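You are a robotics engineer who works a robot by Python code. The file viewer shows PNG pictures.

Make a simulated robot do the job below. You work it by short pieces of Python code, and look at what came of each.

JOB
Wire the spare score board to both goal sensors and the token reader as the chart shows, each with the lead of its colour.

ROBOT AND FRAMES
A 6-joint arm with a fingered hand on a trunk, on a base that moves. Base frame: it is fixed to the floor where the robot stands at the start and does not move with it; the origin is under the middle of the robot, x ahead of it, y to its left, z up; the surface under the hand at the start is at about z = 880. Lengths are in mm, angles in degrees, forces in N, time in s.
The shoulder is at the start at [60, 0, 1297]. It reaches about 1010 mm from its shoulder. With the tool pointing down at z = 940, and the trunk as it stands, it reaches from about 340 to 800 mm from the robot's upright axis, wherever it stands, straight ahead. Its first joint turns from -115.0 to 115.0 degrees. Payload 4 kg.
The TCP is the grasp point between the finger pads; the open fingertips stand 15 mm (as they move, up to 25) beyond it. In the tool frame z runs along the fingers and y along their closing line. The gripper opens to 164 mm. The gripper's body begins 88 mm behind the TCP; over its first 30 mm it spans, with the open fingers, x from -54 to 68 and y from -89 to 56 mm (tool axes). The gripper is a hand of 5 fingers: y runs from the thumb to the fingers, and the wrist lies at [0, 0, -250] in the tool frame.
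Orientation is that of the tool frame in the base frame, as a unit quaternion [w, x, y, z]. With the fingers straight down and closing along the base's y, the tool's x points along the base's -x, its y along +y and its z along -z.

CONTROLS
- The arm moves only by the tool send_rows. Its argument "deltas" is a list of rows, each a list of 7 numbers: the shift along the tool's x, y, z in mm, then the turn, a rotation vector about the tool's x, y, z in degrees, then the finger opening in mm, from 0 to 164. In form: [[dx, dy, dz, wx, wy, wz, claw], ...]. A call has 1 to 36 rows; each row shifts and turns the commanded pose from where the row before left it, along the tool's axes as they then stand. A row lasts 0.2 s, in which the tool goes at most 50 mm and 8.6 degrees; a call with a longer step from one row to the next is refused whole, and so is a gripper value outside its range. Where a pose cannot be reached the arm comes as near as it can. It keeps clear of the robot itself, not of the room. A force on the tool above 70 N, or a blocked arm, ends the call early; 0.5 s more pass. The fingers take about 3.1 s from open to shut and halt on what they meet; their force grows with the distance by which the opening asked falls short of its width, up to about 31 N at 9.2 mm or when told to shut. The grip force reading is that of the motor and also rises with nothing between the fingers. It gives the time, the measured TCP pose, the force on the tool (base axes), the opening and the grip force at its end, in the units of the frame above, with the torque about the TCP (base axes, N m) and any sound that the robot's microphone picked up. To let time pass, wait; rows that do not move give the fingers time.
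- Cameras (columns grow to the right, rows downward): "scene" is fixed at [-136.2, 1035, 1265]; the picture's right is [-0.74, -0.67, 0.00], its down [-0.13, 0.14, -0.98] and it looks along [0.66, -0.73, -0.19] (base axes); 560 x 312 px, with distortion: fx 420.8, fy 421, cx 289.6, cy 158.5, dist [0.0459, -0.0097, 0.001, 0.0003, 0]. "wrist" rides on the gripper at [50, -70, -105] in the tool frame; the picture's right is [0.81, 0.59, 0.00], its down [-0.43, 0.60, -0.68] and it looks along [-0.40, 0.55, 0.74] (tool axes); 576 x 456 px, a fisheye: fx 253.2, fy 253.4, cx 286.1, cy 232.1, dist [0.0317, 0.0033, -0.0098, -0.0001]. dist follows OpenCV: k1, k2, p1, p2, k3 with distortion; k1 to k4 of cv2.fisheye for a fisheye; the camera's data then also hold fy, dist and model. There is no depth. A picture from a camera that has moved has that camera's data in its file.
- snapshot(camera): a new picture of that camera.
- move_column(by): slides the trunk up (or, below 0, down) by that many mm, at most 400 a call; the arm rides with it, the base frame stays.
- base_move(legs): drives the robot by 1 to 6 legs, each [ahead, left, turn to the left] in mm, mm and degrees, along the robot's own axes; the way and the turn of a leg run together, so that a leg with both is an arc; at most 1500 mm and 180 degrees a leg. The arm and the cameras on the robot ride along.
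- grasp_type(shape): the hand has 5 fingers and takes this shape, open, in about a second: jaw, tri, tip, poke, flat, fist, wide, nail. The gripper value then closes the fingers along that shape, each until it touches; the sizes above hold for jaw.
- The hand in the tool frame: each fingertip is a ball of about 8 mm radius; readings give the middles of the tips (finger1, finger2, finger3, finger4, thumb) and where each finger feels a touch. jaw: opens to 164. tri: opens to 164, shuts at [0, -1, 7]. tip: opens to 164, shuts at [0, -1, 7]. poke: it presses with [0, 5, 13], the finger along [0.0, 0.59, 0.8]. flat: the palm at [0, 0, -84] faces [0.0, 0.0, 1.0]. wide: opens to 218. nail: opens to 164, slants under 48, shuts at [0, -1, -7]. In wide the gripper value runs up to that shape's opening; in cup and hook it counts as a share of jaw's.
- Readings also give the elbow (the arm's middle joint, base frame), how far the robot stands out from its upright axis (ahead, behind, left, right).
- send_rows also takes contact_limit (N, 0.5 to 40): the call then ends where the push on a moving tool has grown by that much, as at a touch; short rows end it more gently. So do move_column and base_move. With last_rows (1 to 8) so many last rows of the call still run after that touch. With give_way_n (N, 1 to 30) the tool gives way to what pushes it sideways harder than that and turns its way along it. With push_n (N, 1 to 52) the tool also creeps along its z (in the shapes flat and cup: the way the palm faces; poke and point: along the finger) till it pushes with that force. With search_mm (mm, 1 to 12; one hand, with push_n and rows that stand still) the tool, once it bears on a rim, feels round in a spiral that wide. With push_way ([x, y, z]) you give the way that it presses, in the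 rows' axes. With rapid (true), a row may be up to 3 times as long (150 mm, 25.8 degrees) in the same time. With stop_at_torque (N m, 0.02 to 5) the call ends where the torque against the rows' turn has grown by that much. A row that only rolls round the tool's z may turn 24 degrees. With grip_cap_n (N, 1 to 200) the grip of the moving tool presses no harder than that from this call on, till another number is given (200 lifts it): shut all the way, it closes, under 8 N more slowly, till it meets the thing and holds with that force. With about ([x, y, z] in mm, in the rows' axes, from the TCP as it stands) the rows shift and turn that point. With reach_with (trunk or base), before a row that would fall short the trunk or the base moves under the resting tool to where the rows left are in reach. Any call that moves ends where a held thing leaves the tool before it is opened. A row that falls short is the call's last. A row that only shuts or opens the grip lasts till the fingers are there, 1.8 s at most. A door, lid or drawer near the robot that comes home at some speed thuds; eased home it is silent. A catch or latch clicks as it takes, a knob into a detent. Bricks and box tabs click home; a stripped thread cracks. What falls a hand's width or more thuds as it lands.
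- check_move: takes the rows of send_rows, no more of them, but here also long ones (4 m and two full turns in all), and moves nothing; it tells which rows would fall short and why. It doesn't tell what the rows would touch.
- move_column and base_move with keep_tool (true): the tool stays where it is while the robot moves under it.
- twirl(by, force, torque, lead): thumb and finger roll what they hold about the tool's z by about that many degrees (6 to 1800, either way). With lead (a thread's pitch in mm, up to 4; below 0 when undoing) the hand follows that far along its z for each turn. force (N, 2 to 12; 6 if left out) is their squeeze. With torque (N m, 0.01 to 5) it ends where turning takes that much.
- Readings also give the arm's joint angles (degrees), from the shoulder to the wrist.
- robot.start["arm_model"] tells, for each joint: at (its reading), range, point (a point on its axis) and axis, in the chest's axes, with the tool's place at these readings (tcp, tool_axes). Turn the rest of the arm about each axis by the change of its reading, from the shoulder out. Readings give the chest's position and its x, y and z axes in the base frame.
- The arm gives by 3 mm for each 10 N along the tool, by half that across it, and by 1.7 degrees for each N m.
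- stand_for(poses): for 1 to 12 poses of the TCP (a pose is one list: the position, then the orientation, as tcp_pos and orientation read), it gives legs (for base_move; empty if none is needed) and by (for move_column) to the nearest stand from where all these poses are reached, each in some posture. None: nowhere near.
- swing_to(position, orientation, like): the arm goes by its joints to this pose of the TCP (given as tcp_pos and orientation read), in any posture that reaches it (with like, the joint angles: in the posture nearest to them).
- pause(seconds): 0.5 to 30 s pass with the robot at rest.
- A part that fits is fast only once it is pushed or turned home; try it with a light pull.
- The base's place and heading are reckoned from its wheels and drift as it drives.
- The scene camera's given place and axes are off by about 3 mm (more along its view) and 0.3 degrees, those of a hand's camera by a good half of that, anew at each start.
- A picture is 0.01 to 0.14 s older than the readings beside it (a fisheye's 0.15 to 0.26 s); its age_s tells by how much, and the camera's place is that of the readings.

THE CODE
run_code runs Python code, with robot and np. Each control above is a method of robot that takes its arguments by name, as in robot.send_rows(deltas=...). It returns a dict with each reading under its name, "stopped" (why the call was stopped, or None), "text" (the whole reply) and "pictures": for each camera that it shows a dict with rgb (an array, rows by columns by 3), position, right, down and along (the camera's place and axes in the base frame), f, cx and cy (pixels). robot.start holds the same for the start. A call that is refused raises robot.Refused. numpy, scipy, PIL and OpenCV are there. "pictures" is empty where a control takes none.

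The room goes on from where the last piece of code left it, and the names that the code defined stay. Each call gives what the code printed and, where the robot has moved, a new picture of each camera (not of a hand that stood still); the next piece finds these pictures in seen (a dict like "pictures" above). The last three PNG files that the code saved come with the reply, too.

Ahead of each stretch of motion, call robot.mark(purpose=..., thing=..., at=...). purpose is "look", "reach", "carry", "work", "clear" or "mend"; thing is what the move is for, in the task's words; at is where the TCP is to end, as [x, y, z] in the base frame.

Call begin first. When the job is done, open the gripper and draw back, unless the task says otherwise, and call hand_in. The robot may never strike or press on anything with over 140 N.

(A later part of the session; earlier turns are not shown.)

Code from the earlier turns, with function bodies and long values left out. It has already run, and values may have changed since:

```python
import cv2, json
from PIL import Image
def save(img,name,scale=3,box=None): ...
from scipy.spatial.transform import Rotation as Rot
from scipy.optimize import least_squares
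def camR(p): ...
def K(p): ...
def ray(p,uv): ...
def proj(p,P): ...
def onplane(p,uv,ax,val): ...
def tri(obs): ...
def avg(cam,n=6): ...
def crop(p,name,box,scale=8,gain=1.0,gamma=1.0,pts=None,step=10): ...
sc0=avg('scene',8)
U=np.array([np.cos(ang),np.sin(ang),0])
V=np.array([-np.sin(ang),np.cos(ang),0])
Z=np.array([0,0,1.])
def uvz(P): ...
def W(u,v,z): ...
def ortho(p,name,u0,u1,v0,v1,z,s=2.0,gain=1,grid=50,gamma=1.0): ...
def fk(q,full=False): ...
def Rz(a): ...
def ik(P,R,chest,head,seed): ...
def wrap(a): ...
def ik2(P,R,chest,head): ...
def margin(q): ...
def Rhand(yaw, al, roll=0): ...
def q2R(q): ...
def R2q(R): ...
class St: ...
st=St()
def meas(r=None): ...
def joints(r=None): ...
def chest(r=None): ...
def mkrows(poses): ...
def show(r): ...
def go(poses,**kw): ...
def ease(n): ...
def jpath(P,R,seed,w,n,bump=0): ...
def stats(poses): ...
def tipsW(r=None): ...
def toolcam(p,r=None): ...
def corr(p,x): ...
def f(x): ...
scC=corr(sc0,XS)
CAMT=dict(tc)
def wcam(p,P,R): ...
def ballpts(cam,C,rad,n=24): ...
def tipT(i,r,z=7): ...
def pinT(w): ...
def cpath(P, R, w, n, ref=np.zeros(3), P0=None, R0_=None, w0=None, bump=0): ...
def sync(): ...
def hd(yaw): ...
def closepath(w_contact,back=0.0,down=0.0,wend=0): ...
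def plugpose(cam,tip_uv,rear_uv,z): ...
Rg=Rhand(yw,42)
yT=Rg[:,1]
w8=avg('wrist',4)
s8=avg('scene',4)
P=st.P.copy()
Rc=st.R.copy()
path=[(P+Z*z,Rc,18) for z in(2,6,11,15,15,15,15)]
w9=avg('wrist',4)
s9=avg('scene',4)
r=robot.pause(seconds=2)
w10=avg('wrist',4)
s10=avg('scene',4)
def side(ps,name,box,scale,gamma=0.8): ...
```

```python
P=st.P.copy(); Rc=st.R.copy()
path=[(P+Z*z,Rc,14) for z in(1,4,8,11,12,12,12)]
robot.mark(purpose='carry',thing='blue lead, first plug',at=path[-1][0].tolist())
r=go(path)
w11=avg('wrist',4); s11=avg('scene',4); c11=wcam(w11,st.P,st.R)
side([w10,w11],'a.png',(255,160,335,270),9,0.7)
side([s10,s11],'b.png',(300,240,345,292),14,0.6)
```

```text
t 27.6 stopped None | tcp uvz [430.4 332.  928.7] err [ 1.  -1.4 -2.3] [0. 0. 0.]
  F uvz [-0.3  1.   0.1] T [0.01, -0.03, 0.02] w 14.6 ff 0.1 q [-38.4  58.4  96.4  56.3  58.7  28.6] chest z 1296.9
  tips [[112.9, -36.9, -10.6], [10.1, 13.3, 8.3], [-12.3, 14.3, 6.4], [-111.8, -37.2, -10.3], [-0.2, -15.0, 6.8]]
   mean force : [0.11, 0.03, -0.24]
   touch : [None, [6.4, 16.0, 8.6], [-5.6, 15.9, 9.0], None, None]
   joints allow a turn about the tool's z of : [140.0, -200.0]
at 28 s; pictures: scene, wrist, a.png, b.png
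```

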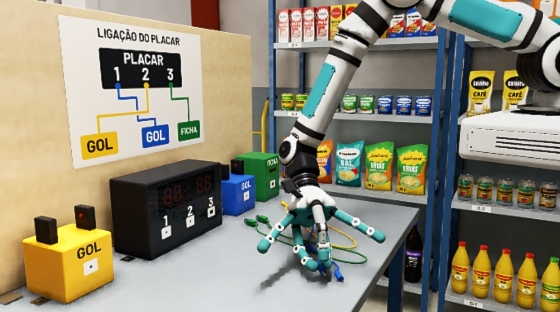

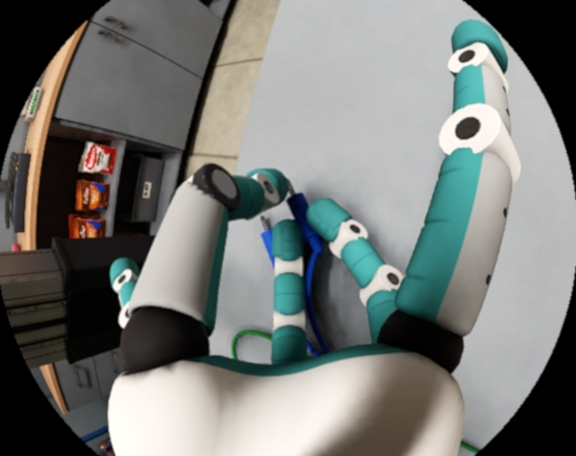

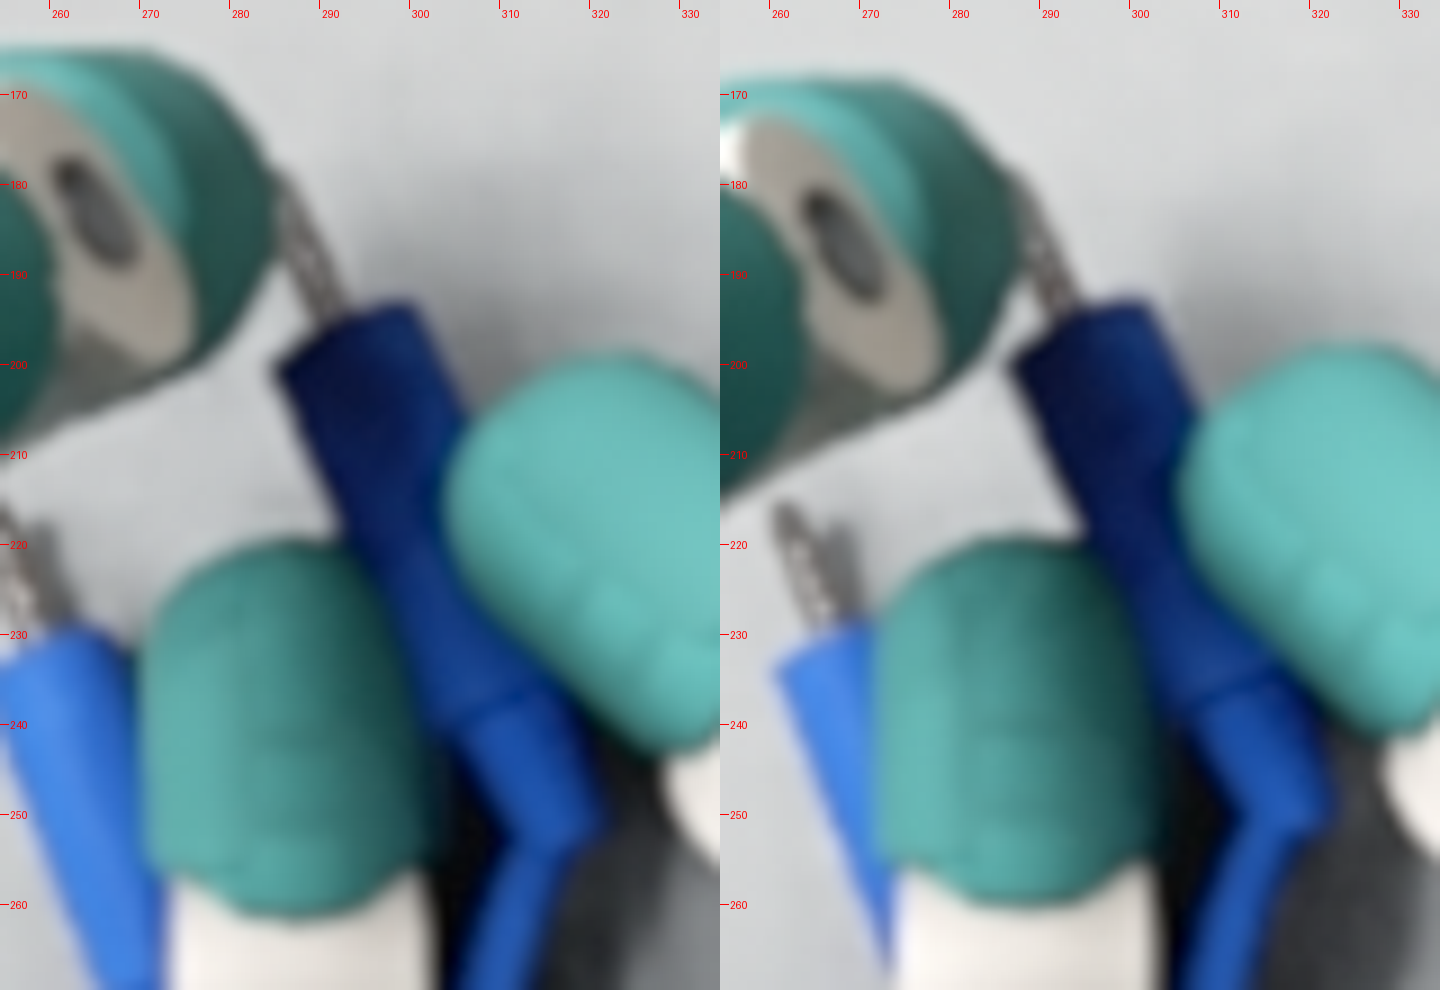

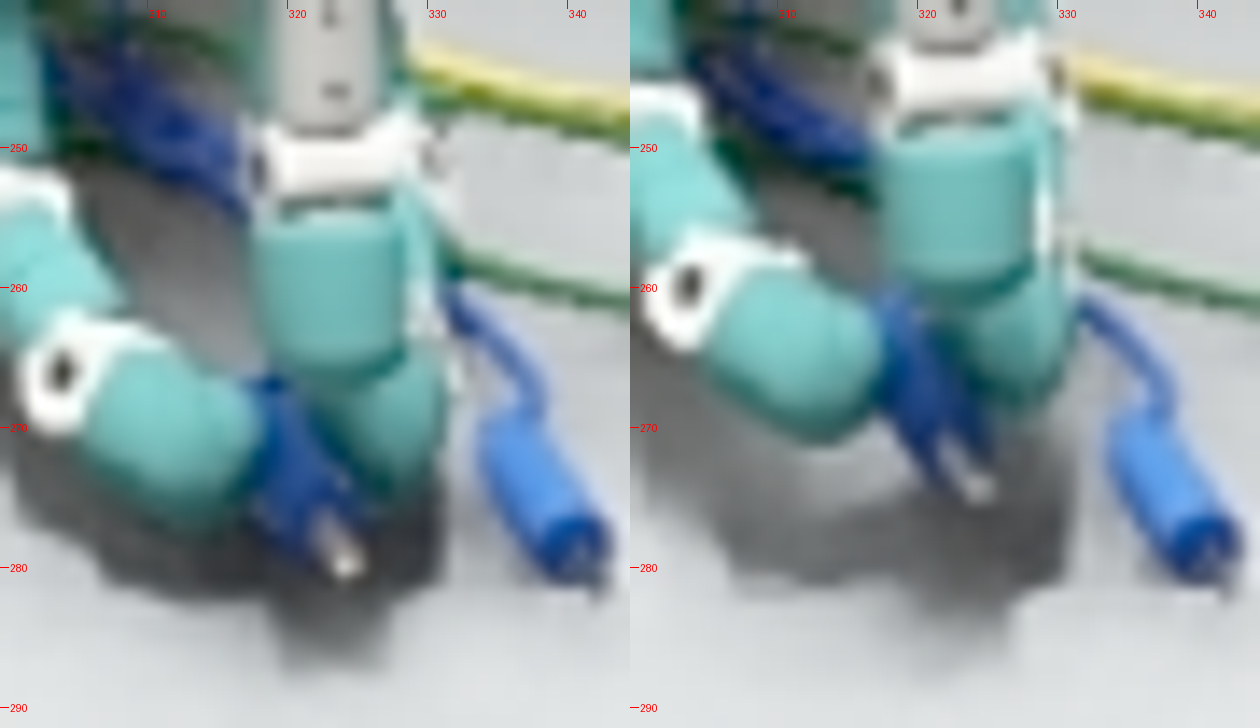

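```python
for nm,uv in [('tip',(287.5,179.5)),('front',(294.6,196.6)),('rear',(313.3,238.6))]:
    print(nm,onplane(CAMT,uv,0,0).round(1),onplane(CAMT,uv,0,1).round(1))
def Rplug(axisT,yaw=0,pitch=0,roll=0):
    # hand orientation that lays the tool-frame axis along the table heading, thumb up
    a=np.array(axisT,float); a/=np.linalg.norm(a); x=np.array([1,0,0.])-a*a[0]; x/=np.linalg.norm(x); up=np.cross(x,a)
    h=hd(yaw)*np.cos(np.radians(pitch))+Z*np.sin(np.radians(pitch)); xr=np.cross(hd(yaw),Z)
    R=np.array([xr,h,np.cross(xr,h)]).T@np.array([x,a,up])
    return Rot.from_rotvec(h*np.radians(roll)).as_matrix()@R
tipT_=onplane(CAMT,(287.5,179.5),0,0.5)[0]
Rs=Rhand(0,42); Ps=W(783-38,360.4,927)-Rs@tipT_
c,h=chest(); print(ik2(Ps,Rs,c,h))
path=jpath(Ps,Rs,np.array([-53,70,72,70,-28,140]),14,30,bump=0); stats(path)
for p,rr,_ in path[1::2]:
    print(uvz(p+rr@tipT_).round(0),'dip',np.degrees(np.arcsin(-rr[2,2])).round(0),'yaw',np.degrees(np.arctan2(rr[:,2]@V,rr[:,2]@U)).round(0),'roll',np.degrees(np.arcsin(rr[2,0])).round(0),'f1,f4 z',(p+rr@tipT(0,119,-11))[2].round(0),(p+rr@tipT(3,119,-11))[2].round(0))
print(robot.check_move(deltas=mkrows(path))['text'])
```

```text
tip [[ 0.  0. 40.]] [[ 1.  -1.4 37.1]]
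front [[-0.   7.7 29.1]] [[ 1.   6.2 26.5]]
rear [[ 0.  27.   6.6]] [[ 1.  25.1  4.4]]
(array([-54.32344626,  63.02354095,  80.87504577, -99.12561642,  27.96474037, -51.61721506]), array([-54.32344626,  63.02354095,  80.87504577,  80.87438358, -27.96474037, 128.38278494]), np.float64(4.076698346678019e-13))
q [-39.  58.  96.  56.  59.  29.] -> [-54.  63.  81.  81. -28. 128.] margin 44 0.0
n 30 max step 17.3 6.2
[416. 358. 903.] dip 43.0 yaw 128.0 roll -1.0 f1,f4 z 962.0 964.0
[430. 363. 895.] dip 45.0 yaw 125.0 roll -1.0 f1,f4 z 952.0 958.0
[454. 371. 883.] dip 49.0 yaw 120.0 roll -3.0 f1,f4 z 939.0 949.0
[487. 381. 869.] dip 54.0 yaw 111.0 roll -3.0 f1,f4 z 925.0 936.0
[524. 388. 860.] dip 58.0 yaw 99.0 roll -2.0 f1,f4 z 916.0 925.0
[560. 393. 854.] dip 61.0 yaw 85.0 roll -0.0 f1,f4 z 914.0 916.0
[596. 396. 853.] dip 62.0 yaw 70.0 roll 2.0 f1,f4 z 917.0 911.0
[629. 395. 857.] dip 61.0 yaw 54.0 roll 4.0 f1,f4 z 925.0 910.0
[659. 393. 864.] dip 59.0 yaw 40.0 roll 5.0 f1,f4 z 935.0 914.0
[687. 388. 875.] dip 56.0 yaw 27.0 roll 6.0 f1,f4 z 948.0 924.0
[710. 381. 889.] dip 52.0 yaw 17.0 roll 6.0 f1,f4 z 961.0 939.0
[728. 373. 904.] dip 48.0 yaw 9.0 roll 4.0 f1,f4 z 973.0 957.0
[738. 366. 917.] dip 45.0 yaw 4.0 roll 2.0 f1,f4 z 981.0 973.0
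[743. 362. 924.] dip 43.0 yaw 1.0 roll 1.0 f1,f4 z 986.0 983.0
[745. 360. 927.] dip 42.0 yaw 0.0 roll 0.0 f1,f4 z 987.0 987.0
every row is in reach
fingertips at the last pose, as now bent (base frame): [[638.0, 437.0, 986.0], [591.0, 530.0, 935.0], [584.0, 551.0, 936.0], [576.0, 654.0, 986.0], [606.0, 546.0, 958.0]]
at 28 s; pictures: scene, wrist
```

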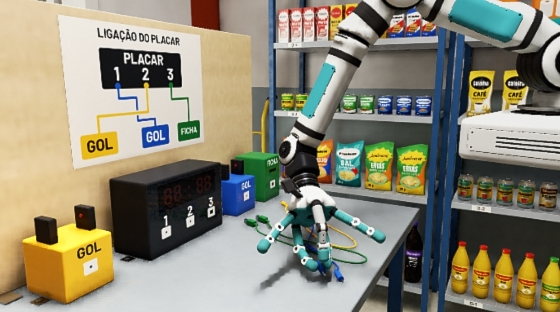

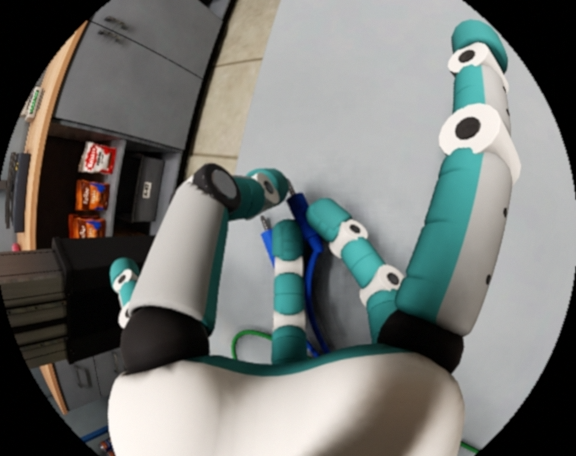

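```python
def bez(pts,s):
    pts=[np.array(p,float) for p in pts]
    while len(pts)>1: pts=[a+(b-a)*s for a,b in zip(pts[:-1],pts[1:])]
    return pts[0]
def wpath(P,R,seed,w,n,ref,ctrl=(),lag=(0,1),wlag=(0,0.8)):
    # wrist joints run evenly; the tool point ref follows a Bezier curve
    c,h=chest(); qa,_=ik(st.P,st.R,c,h,joints()); qb,e=ik(P,R,c,h,seed)
    print('q',qa.round(0),'->',qb.round(0),'margin',round(margin(qb)),round(e,2))
    a=st.P+st.R@ref; b=P+R@ref; out=[]; q=qa.copy(); mm=99
    for s in ease(n):
        t=np.clip((s-lag[0])/(lag[1]-lag[0]),0,1)
        if lag!=(0,1): t=0.5*t+0.5*t*t*(3-2*t)
        X=Rz(-h)@(bez([a,*ctrl,b],s)-c); qw=qa[3:]+(qb[3:]-qa[3:])*t
        def f(x):
            p,r=fk(np.r_[x,qw]); return p+r@ref-X
        q=np.r_[least_squares(f,q[:3],method='lm').x,qw]; p,r=fk(q); mm=min(mm,margin(q))
        out.append((Rz(h)@p+c,Rz(h)@r,st.w+(w-st.w)*np.clip((s-wlag[0])/(wlag[1]-wlag[0]),0,1)))
    out[-1]=(P,R,w); print('least margin',round(mm)); return out
def trace(path,ref,k=2):
    for p,rr,w in path[k-1::k]:
        print(uvz(p+rr@ref).round(0),'dip',np.degrees(np.arcsin(-rr[2,2])).round(0),'yaw',np.degrees(np.arctan2(rr[:,2]@V,rr[:,2]@U)).round(0),'roll',np.degrees(np.arcsin(rr[2,0])).round(0),'f1',uvz(p+rr@tipT(0,119,-11)).round(0),'f4',uvz(p+rr@tipT(3,119,-11)).round(0),round(w))
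tipT_=np.array([1.5,-3.5,34.5])
Ps=W(783-36,360.4,927)-Rs@tipT_
path=wpath(Ps,Rs,np.array([-54,63,81,81,-28,128]),14,32,tipT_,ctrl=[W(460,400,945),W(660,390,945)]); stats(path); trace(path,tipT_)
print(robot.check_move(deltas=mkrows(path))['text'])
```

```text
q [-39.  58.  96.  56.  59.  29.] -> [-54.  64.  80.  81. -28. 128.] margin 44 0.0
least margin 23
n 32 max step 14.9 5.9
[415. 357. 911.] dip 43.0 yaw 128.0 roll -1.0 f1 [510. 418. 966.] f4 [331. 279. 968.] 14
[420. 361. 915.] dip 45.0 yaw 126.0 roll -1.0 f1 [518. 419. 967.] f4 [332. 290. 973.] 14
[430. 367. 919.] dip 48.0 yaw 122.0 roll -2.0 f1 [532. 418. 970.] f4 [335. 308. 980.] 14
[448. 374. 925.] dip 53.0 yaw 115.0 roll -3.0 f1 [555. 413. 975.] f4 [344. 333. 987.] 14
[473. 379. 930.] dip 57.0 yaw 104.0 roll -2.0 f1 [584. 403. 982.] f4 [362. 361. 991.] 14
[501. 383. 934.] dip 60.0 yaw 92.0 roll -1.0 f1 [614. 389. 988.] f4 [388. 389. 992.] 14
[532. 385. 937.] dip 61.0 yaw 78.0 roll 1.0 f1 [643. 372. 994.] f4 [420. 414. 991.] 14
[565. 386. 938.] dip 61.0 yaw 63.0 roll 3.0 f1 [ 669.  352. 1000.] f4 [459. 436. 989.] 14
[599. 385. 939.] dip 60.0 yaw 49.0 roll 5.0 f1 [ 692.  332. 1004.] f4 [503. 455. 986.] 14
[632. 382. 938.] dip 58.0 yaw 36.0 roll 6.0 f1 [ 710.  311. 1005.] f4 [550. 470. 983.] 14
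[665. 378. 937.] dip 55.0 yaw 25.0 roll 6.0 f1 [ 724.  292. 1005.] f4 [599. 479. 981.] 14
[695. 373. 934.] dip 51.0 yaw 15.0 roll 5.0 f1 [ 733.  274. 1001.] f4 [648. 483. 980.] 14
[720. 368. 932.] dip 47.0 yaw 8.0 roll 4.0 f1 [736. 261. 995.] f4 [689. 482. 980.] 14
[736. 364. 929.] dip 44.0 yaw 3.0 roll 2.0 f1 [736. 254. 988.] f4 [716. 479. 981.] 14
[744. 361. 928.] dip 43.0 yaw 1.0 roll 1.0 f1 [736. 250. 984.] f4 [731. 476. 982.] 14
[747. 360. 927.] dip 42.0 yaw 0.0 roll 0.0 f1 [735. 249. 982.] f4 [735. 475. 982.] 14
every row is in reach
fingertips at the last pose, as now bent (base frame): [[641.0, 439.0, 981.0], [594.0, 532.0, 931.0], [587.0, 553.0, 931.0], [579.0, 656.0, 981.0], [609.0, 548.0, 953.0]]
at 28 s; pictures: scene, wrist
```

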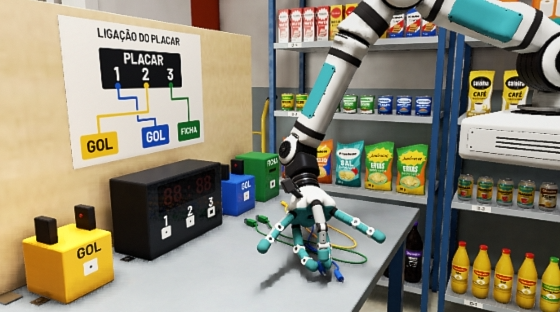

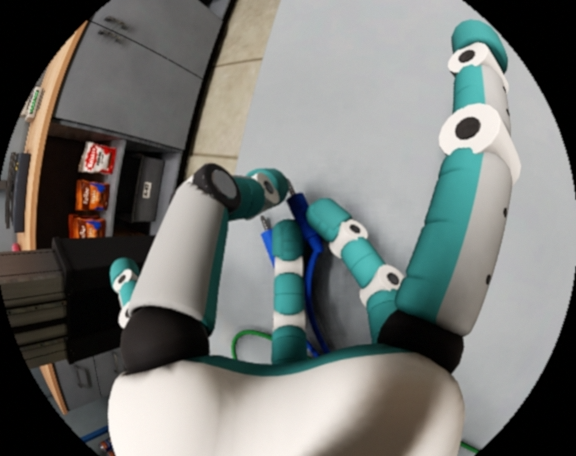

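```python
Rs=Rhand(0,37); Ps=W(783-36,360.4,927)-Rs@tipT_
path=wpath(Ps,Rs,np.array([-54,63,81,81,-28,128]),14,32,tipT_,ctrl=[W(460,400,945),W(660,390,945)]); stats(path)
print(robot.check_move(deltas=mkrows(path))['text'][:60])
robot.mark(purpose='carry',thing='blue lead, first plug, to socket 1 of the score board',at=Ps.tolist())
r=go(path)
w12=avg('wrist',5); s12=avg('scene',6); c12=wcam(w12,st.P,st.R); pose12=(st.P.copy(),st.R.copy())
crop(w12,'a.png',(220,90,370,270),7,gamma=0.7)
crop(s12,'b.png',(140,190,240,270),13,gamma=0.7)
```

```text
q [-39.  58.  96.  56.  59.  29.] -> [-55.  65.  81.  70. -33. 139.] margin 33 0.0
least margin 23
n 32 max step 14.8 6.1
every row is in reach
fingertips at the last pose, as now be
t 34.5 stopped None | tcp uvz [717.3 361.4 943.3] err [-0.  -0.5 -1.7] [-0.1  0.1  0.2]
  F uvz [ 0.7  0.  -0.2] T [0.05, 0.01, 0.01] w 14.1 ff 0.0 q [-55.   64.8  81.6  69.8 -32.5 139.7] chest z 1296.1
  tips [[112.9, -36.9, -10.6], [9.9, 12.5, 6.9], [-10.0, 12.9, 7.0], [-111.8, -37.2, -10.3], [-0.2, -15.0, 6.8]]
   touch : [None, [6.1, 14.1, 14.4], [-5.4, 14.2, 14.8], None, None]
   joints allow a turn about the tool's z of : [30.0, -310.0]
at 35 s; pictures: scene, wrist, a.png, b.png
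```

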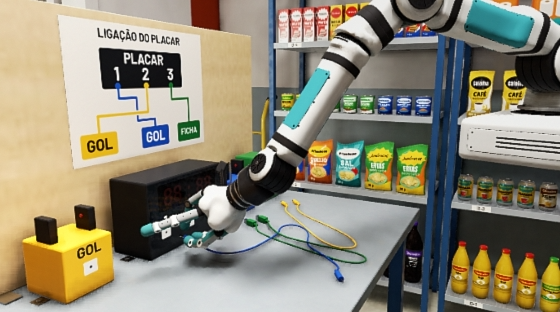

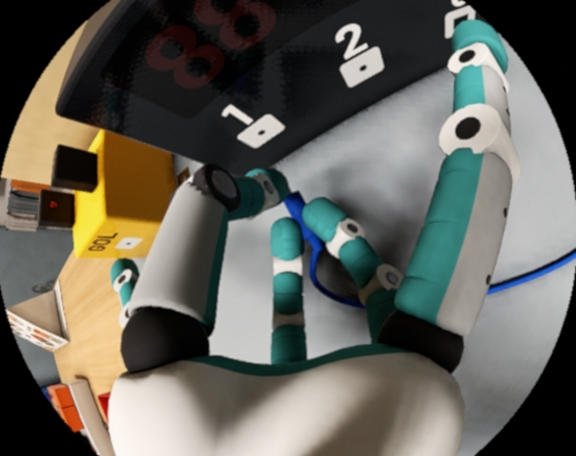

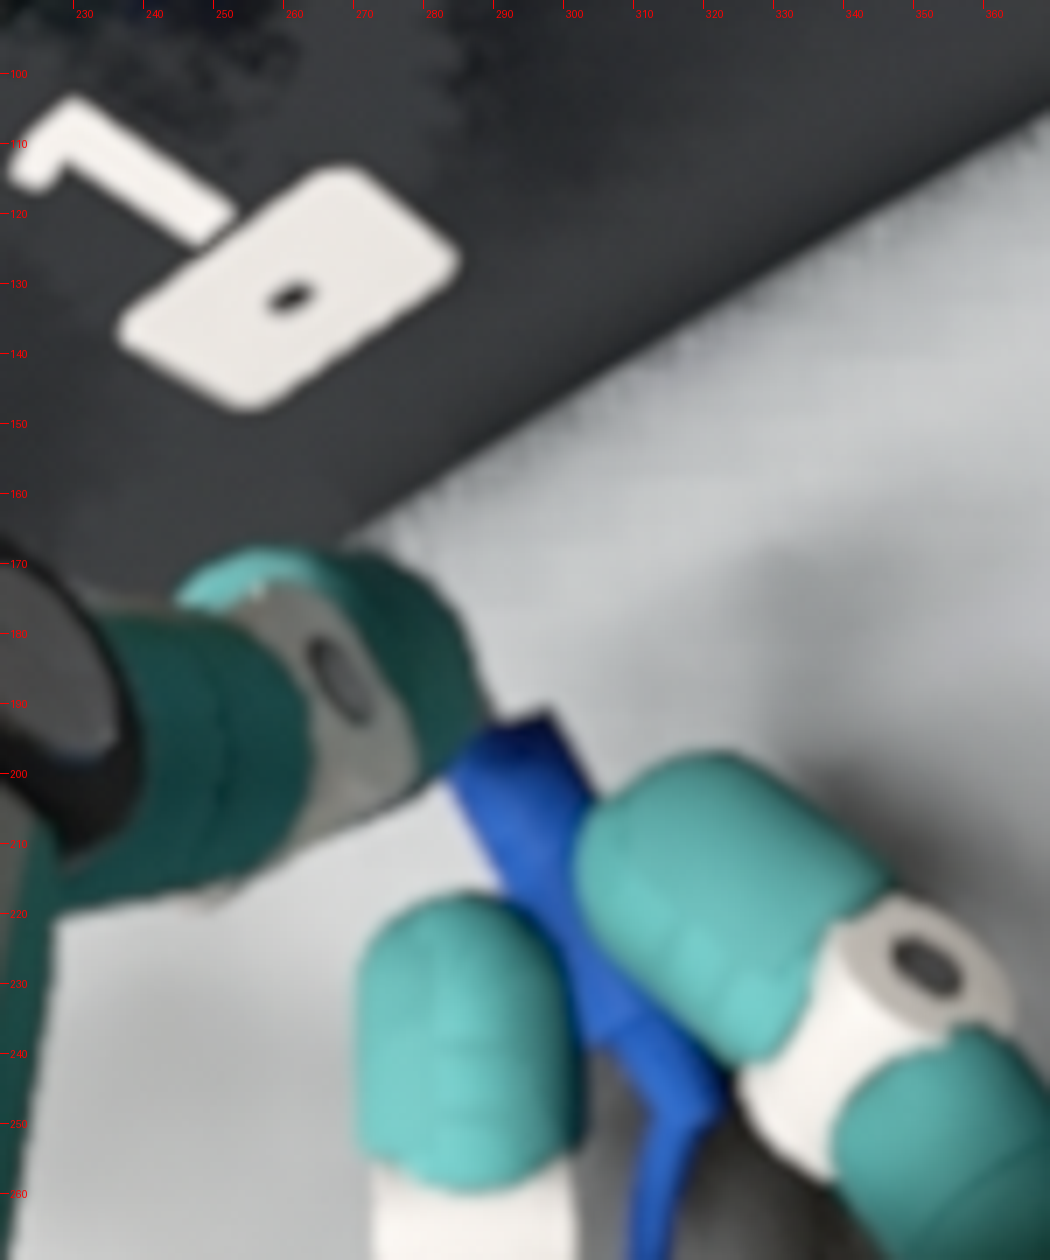

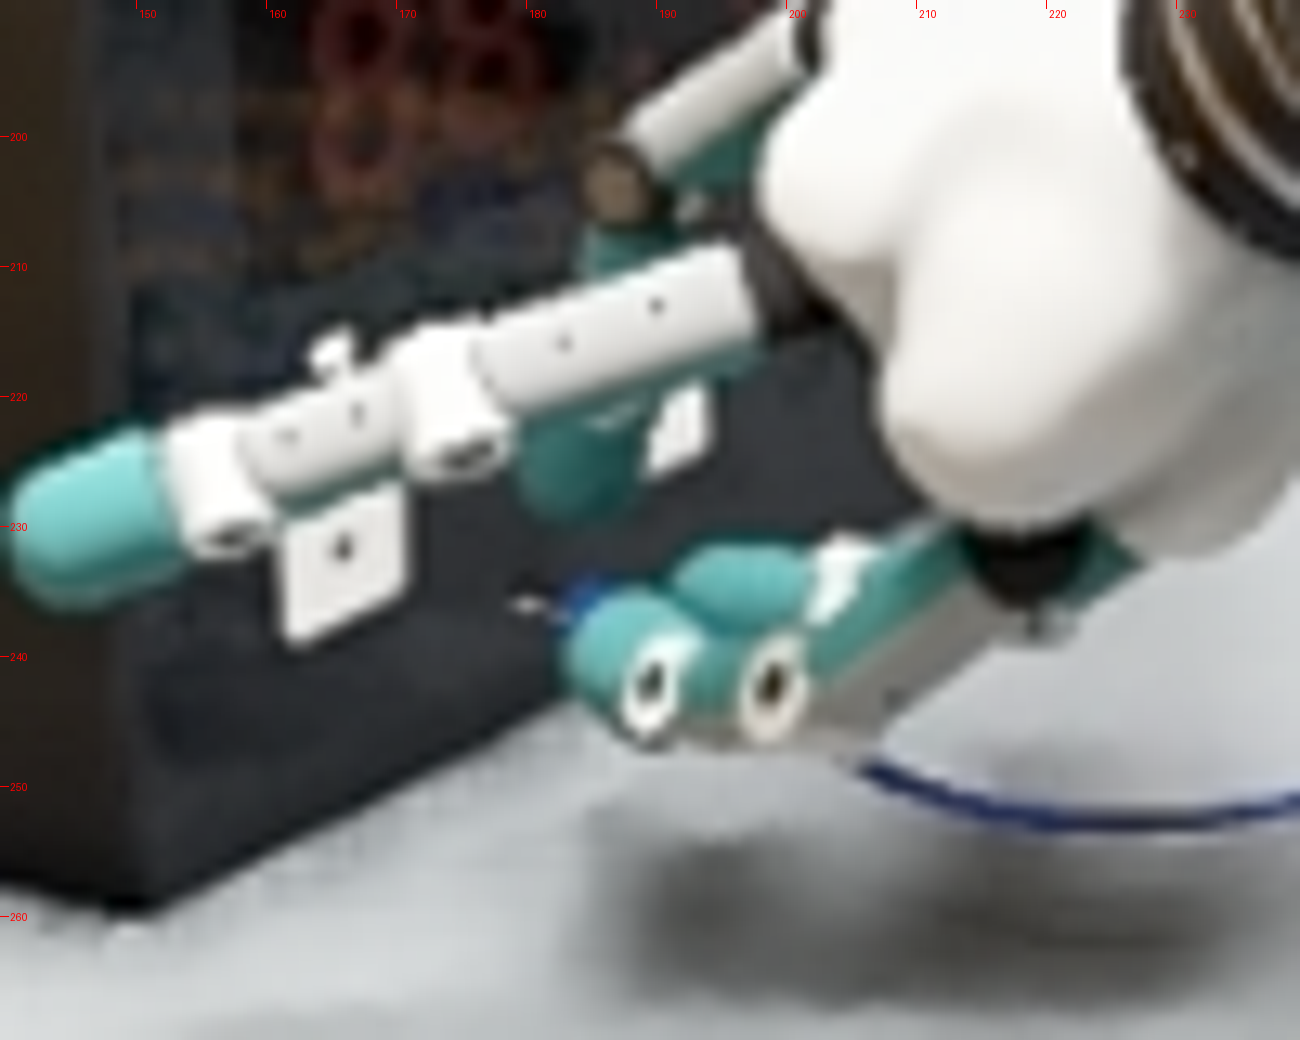

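```python
def darkspot(p,uv,rad=5,white=True):
    g=np.asarray(p['rgb'],float).mean(2); u0,v0=int(round(uv[0])),int(round(uv[1]))
    sub=g[v0-rad:v0+rad+1,u0-rad:u0+rad+1]; bg=np.percentile(sub,75)
    wgt=np.clip(bg-sub-0.15*(bg-sub.min()),0,None); vv,uu=np.mgrid[v0-rad:v0+rad+1,u0-rad:u0+rad+1]
    return np.array([(wgt*uu).sum(),(wgt*vv).sum()])/wgt.sum()
hw=darkspot(w12,(260.5,131.5),5); hs=darkspot(s12,(165.4,231.2),2); print(hw,hs,darkspot(sc0,(165.4,231.2),2))
X,r=tri([(scC,hs),(c12,hw)]); print('hole1',uvz(X).round(1),r)
h2=darkspot(w12,(363,68),5); X2,r=tri([(scC,darkspot(sc0,(189.5,220.4),2)),(c12,h2)]); print('hole2',uvz(X2).round(1),r)
X,r=tri([(scC,(183.7,236.3)),(c12,(290.3,196))]); print('front',uvz(X).round(1),r,(st.R.T@(X-st.P)).round(1))
print('cmd tip',uvz(st.P+st.R@tipT_))
tw=st.P+np.array(st.r['fingertips'])@st.R.T
crop(s12,'a.png',(170,222,205,252),36,gamma=0.6,pts=np.vstack([proj(scC,tw),proj(scC,st.P+st.R@tipT_)]),step=5)
side([w11,w12],'b.png',(265,170,335,260),11,0.7)
```

```text
[261.13656082 132.14660519] [164.92908766 230.61230477] [165.92922913 231.70337113]
hole1 [785.9 361.8 930.6] [array([-0.3, -0.3]), array([1. , 0.7])]
hole2 [785.8 280.4 928. ] [array([-0.9, -0.5]), array([3. , 2.1])]
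front [734.5 361.9 926.4] [array([-0.5, -0.2]), array([1.5, 1. ])] [ 0.   4.5 24.9]
cmd tip [747.  360.4 927. ]
at 35 s; pictures: a.png, b.png
```

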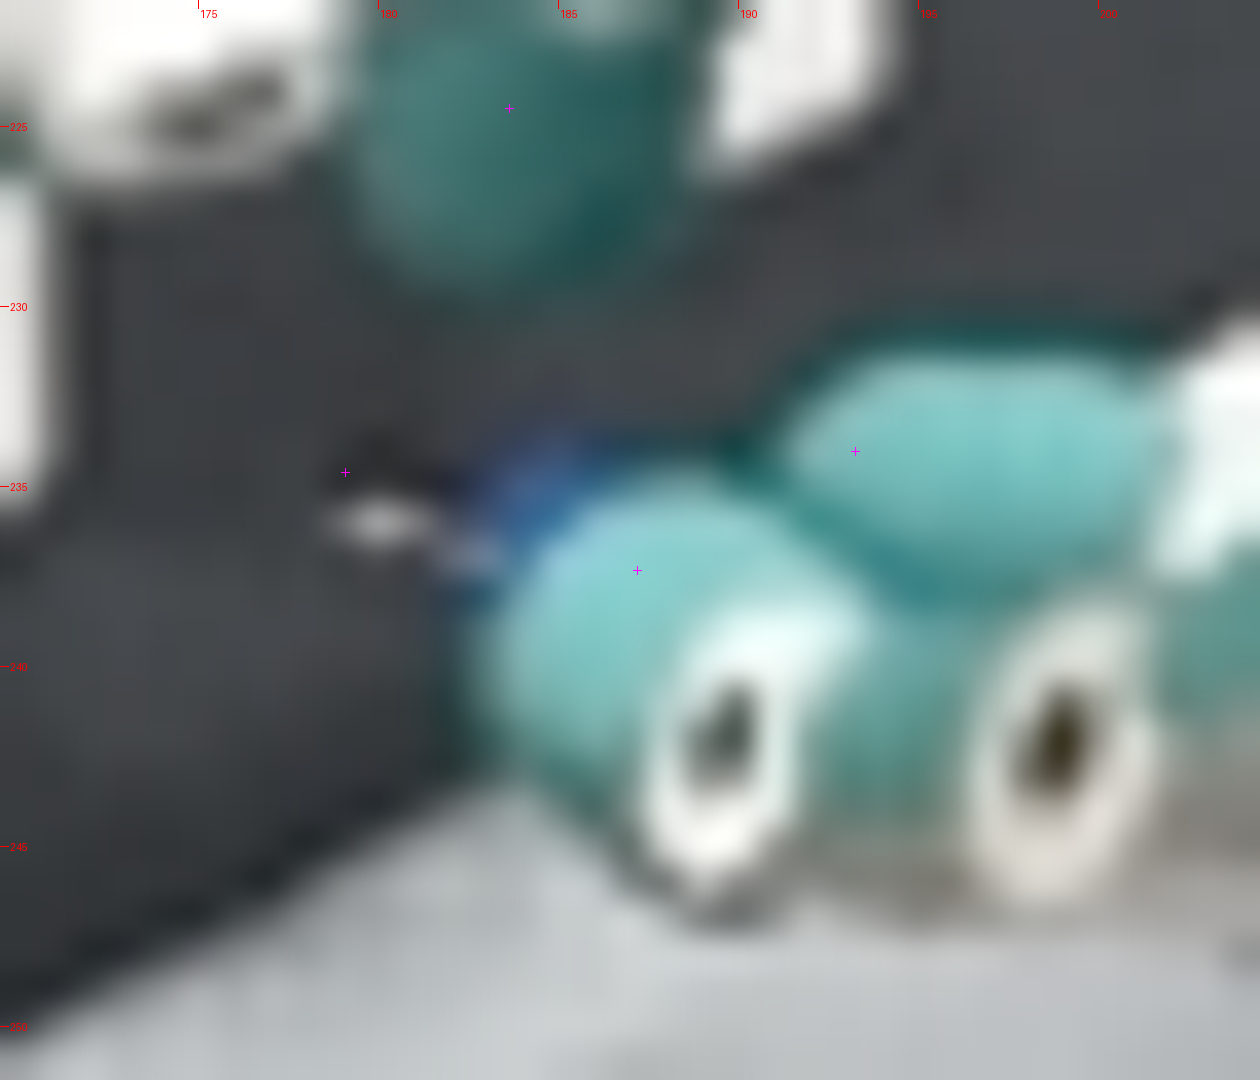

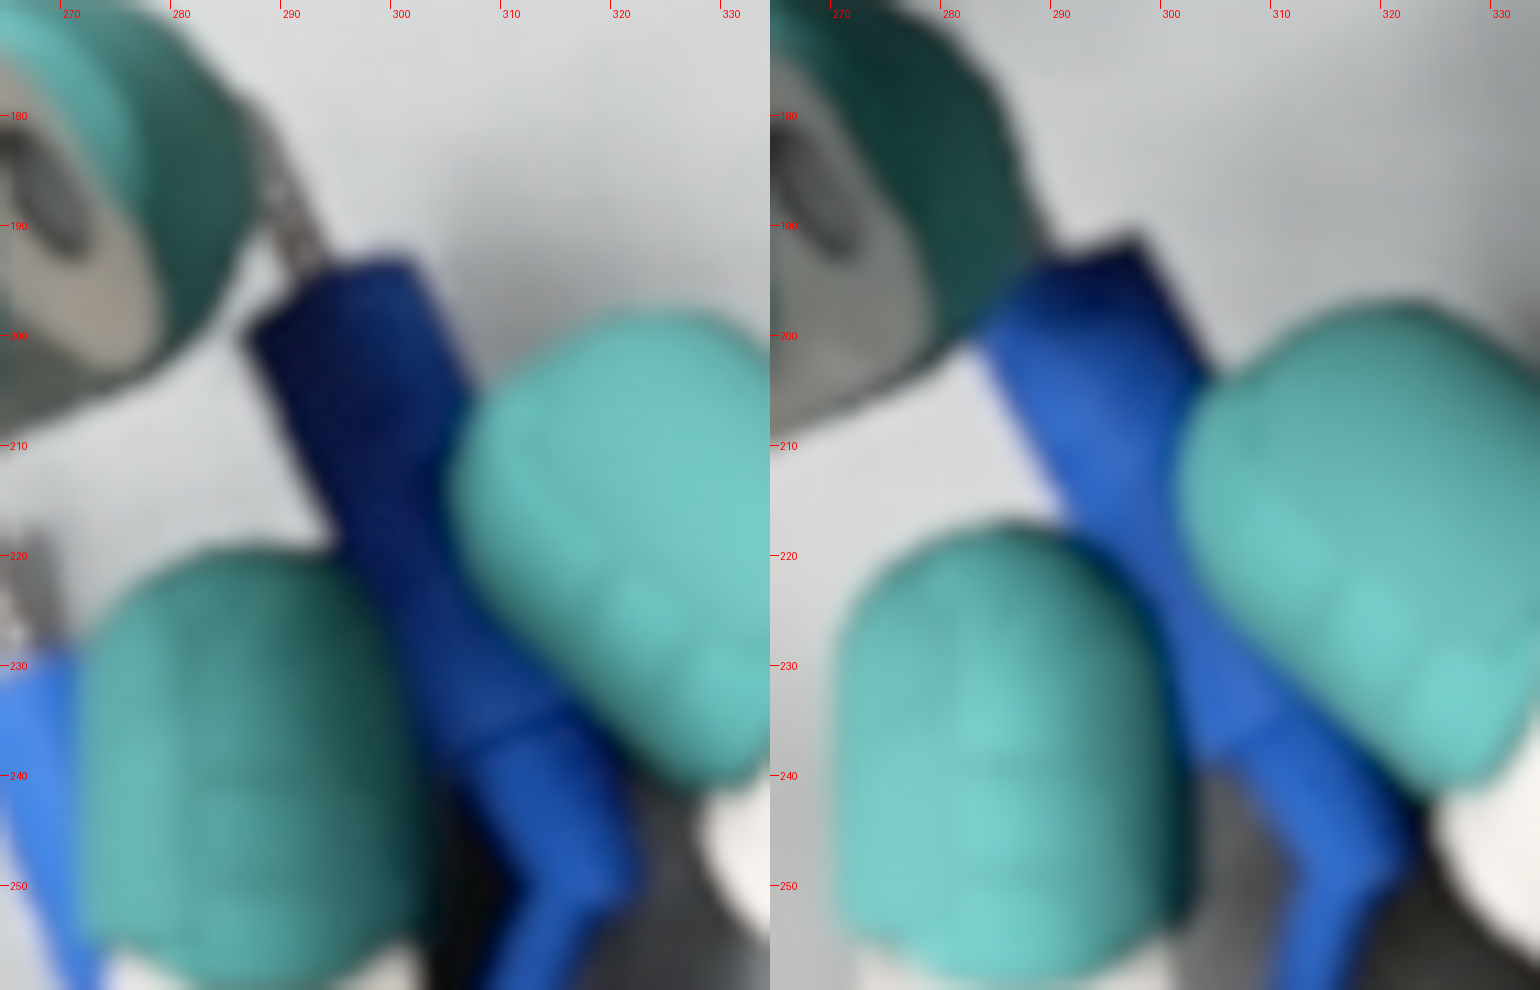

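```python
def px(x,y,box,scale): return np.array([x/scale-0.5+box[0],y/scale-0.5+box[1]])
hs=darkspot(sc0,(166,232),2); print(hs, darkspot(s12,(166,232),1))
H,r=tri([(scC,hs),(c12,hw)]); print('hole1',uvz(H).round(1),r)
for nm,a,b in [('tip',(178.6,235.8),(282.2,179.4)),('front',(183.3,237.2),(290.2,195.4))]:
    X,r=tri([(scC,a),(c12,b)]); print(nm,uvz(X).round(1),r,'tool',(st.R.T@(X-st.P)).round(1))
# plate shape seen by the wrist camera, laid on the face
def onface(p,uv,u):
    d=ray(p,uv); t=(u-p['position']@U)/(d@U); return p['position']+d*t[:,None]
def faceimg(p,name,u,v0,v1,z0,z1,s=12,gamma=0.8):
    from PIL import ImageDraw
    vv=np.arange(v1,v0,-1/s); zz=np.arange(z1,z0,-1/s)
    P=u*U+vv[None,:,None]*V+zz[:,None,None]*Z
    q=proj(p,P.reshape(-1,3)).reshape(len(zz),len(vv),2).astype(np.float32)
    img=cv2.remap(np.asarray(p['rgb'],np.float32),q[...,0],q[...,1],cv2.INTER_CUBIC)
    im=Image.fromarray((255*(np.clip(img,0,255)/255)**gamma).astype(np.uint8)); d=ImageDraw.Draw(im)
    for v in np.arange(np.ceil(v0/10)*10,v1,10): d.line([(v1-v)*s,0,(v1-v)*s,8],fill=(255,0,0)); d.text(((v1-v)*s+2,8),'%d'%v,fill=(255,0,0))
    for z in np.arange(np.ceil(z0/10)*10,z1,10): d.line([0,(z1-z)*s,8,(z1-z)*s],fill=(255,0,0)); d.text((10,(z1-z)*s-5),'%d'%z,fill=(255,0,0))
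    if name: im.save(name)
    return im
faceimg(c12,'a.png',H@U,170,400,875,965,7)
faceimg(scC,'b.png',H@U,170,400,875,965,7)
```

```text
[165.92488937 231.70107135] [165.90591512 231.6622268 ]
hole1 [785.1 361.5 929.2] [array([-0.9, -0.7]), array([2.9, 2. ])]
tip [747.7 362.8 925.7] [array([-0.5, -0.3]), array([1.6, 1. ])] tool [-0.9 -2.9 35.8]
front [735.5 362.4 924.5] [array([-0.6, -0.3]), array([1.8, 1.2])] tool [-0.5  5.4 26.8]
at 35 s; pictures: a.png, b.png
```

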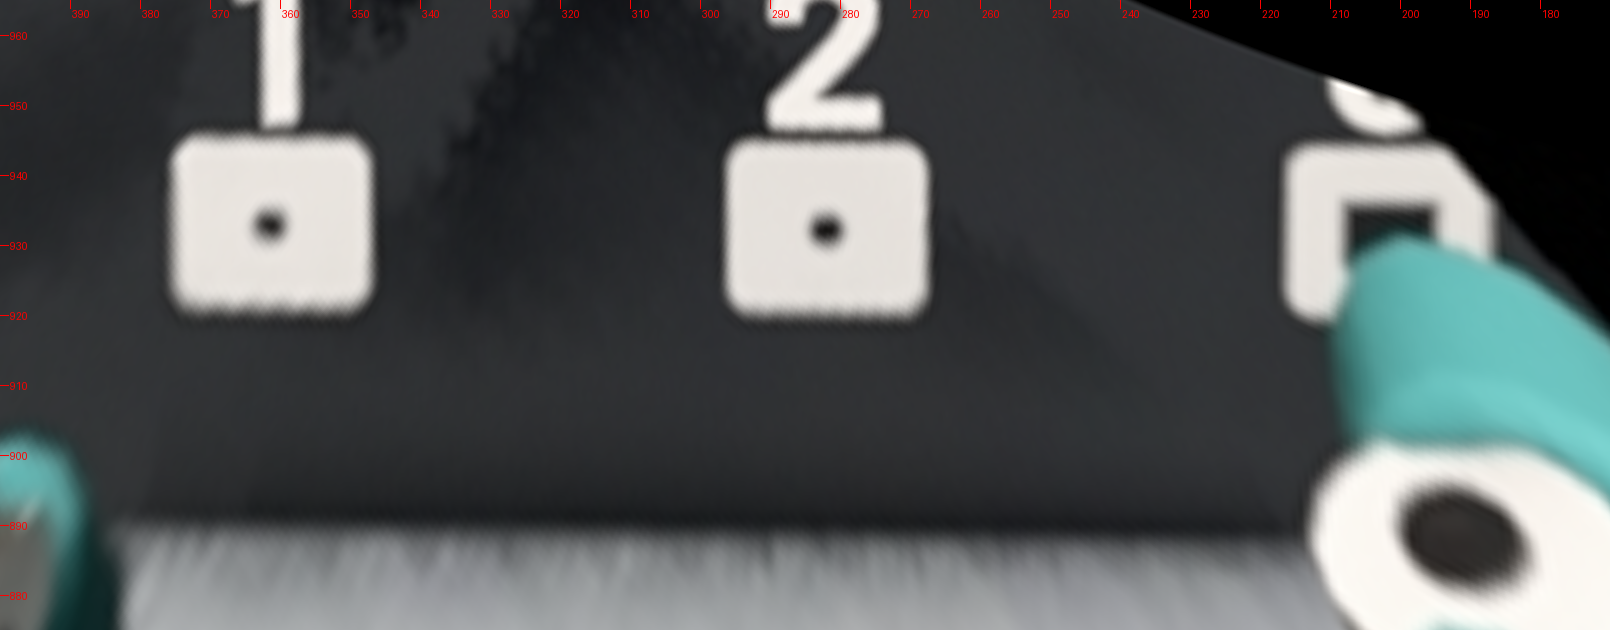

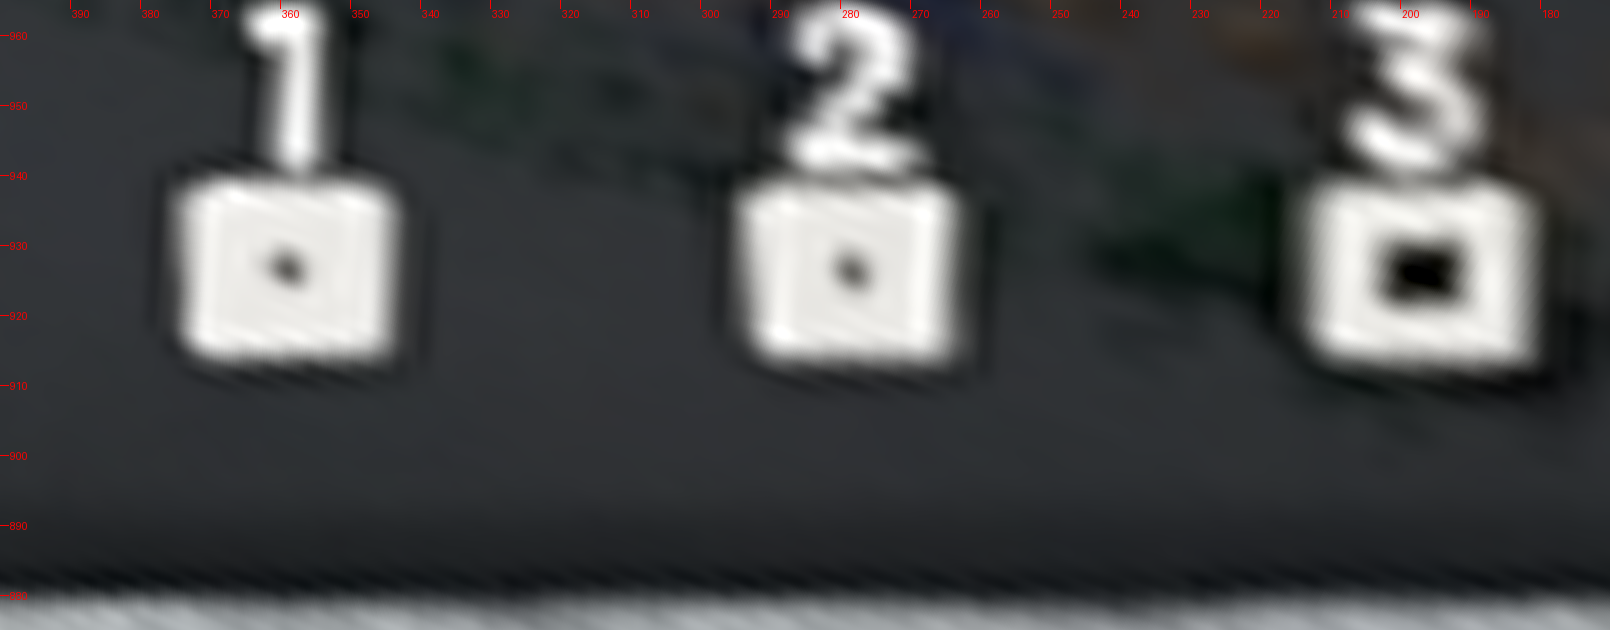

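```python
Pn=st.P+W(33,-1.2,3.2)
path=cpath(Pn,st.R,14,7)
robot.mark(purpose='carry',thing='blue lead, first plug, to socket 1 of the score board',at=Pn.tolist())
r=go(path)
w13=avg('wrist',4); s13=avg('scene',8); c13=wcam(w13,st.P,st.R); pose13=(st.P.copy(),st.R.copy())
crop(w13,'a.png',(245,140,335,250),11,gamma=0.7,pts=proj(c13,onface(c12,hw,785.7)),step=5)
crop(s13,'b.png',(155,218,190,248),36,gamma=0.8,pts=[hs],step=5)
```

```text
t 36.3 stopped None | tcp uvz [750.1 361.7 945.4] err [-0.2  1.  -2.8] [-0.1  0.1  0.2]
  F uvz [-0.  -0.1  0.2] T [-0.02, 0.0, 0.01] w 13.9 ff 0.1 q [-53.   67.3  75.1  73.9 -30.  133. ] chest z 1296.1
  tips [[112.9, -36.9, -10.6], [9.9, 12.5, 6.9], [-10.0, 11.4, 7.2], [-111.8, -37.2, -10.3], [-0.2, -15.0, 6.8]]
   touch : [None, [5.6, 13.8, 14.4], [-5.6, 14.4, 14.5], None, None]
   joints allow a turn about the tool's z of : [40.0, -300.0]
at 36 s; pictures: scene, wrist, a.png, b.png
```

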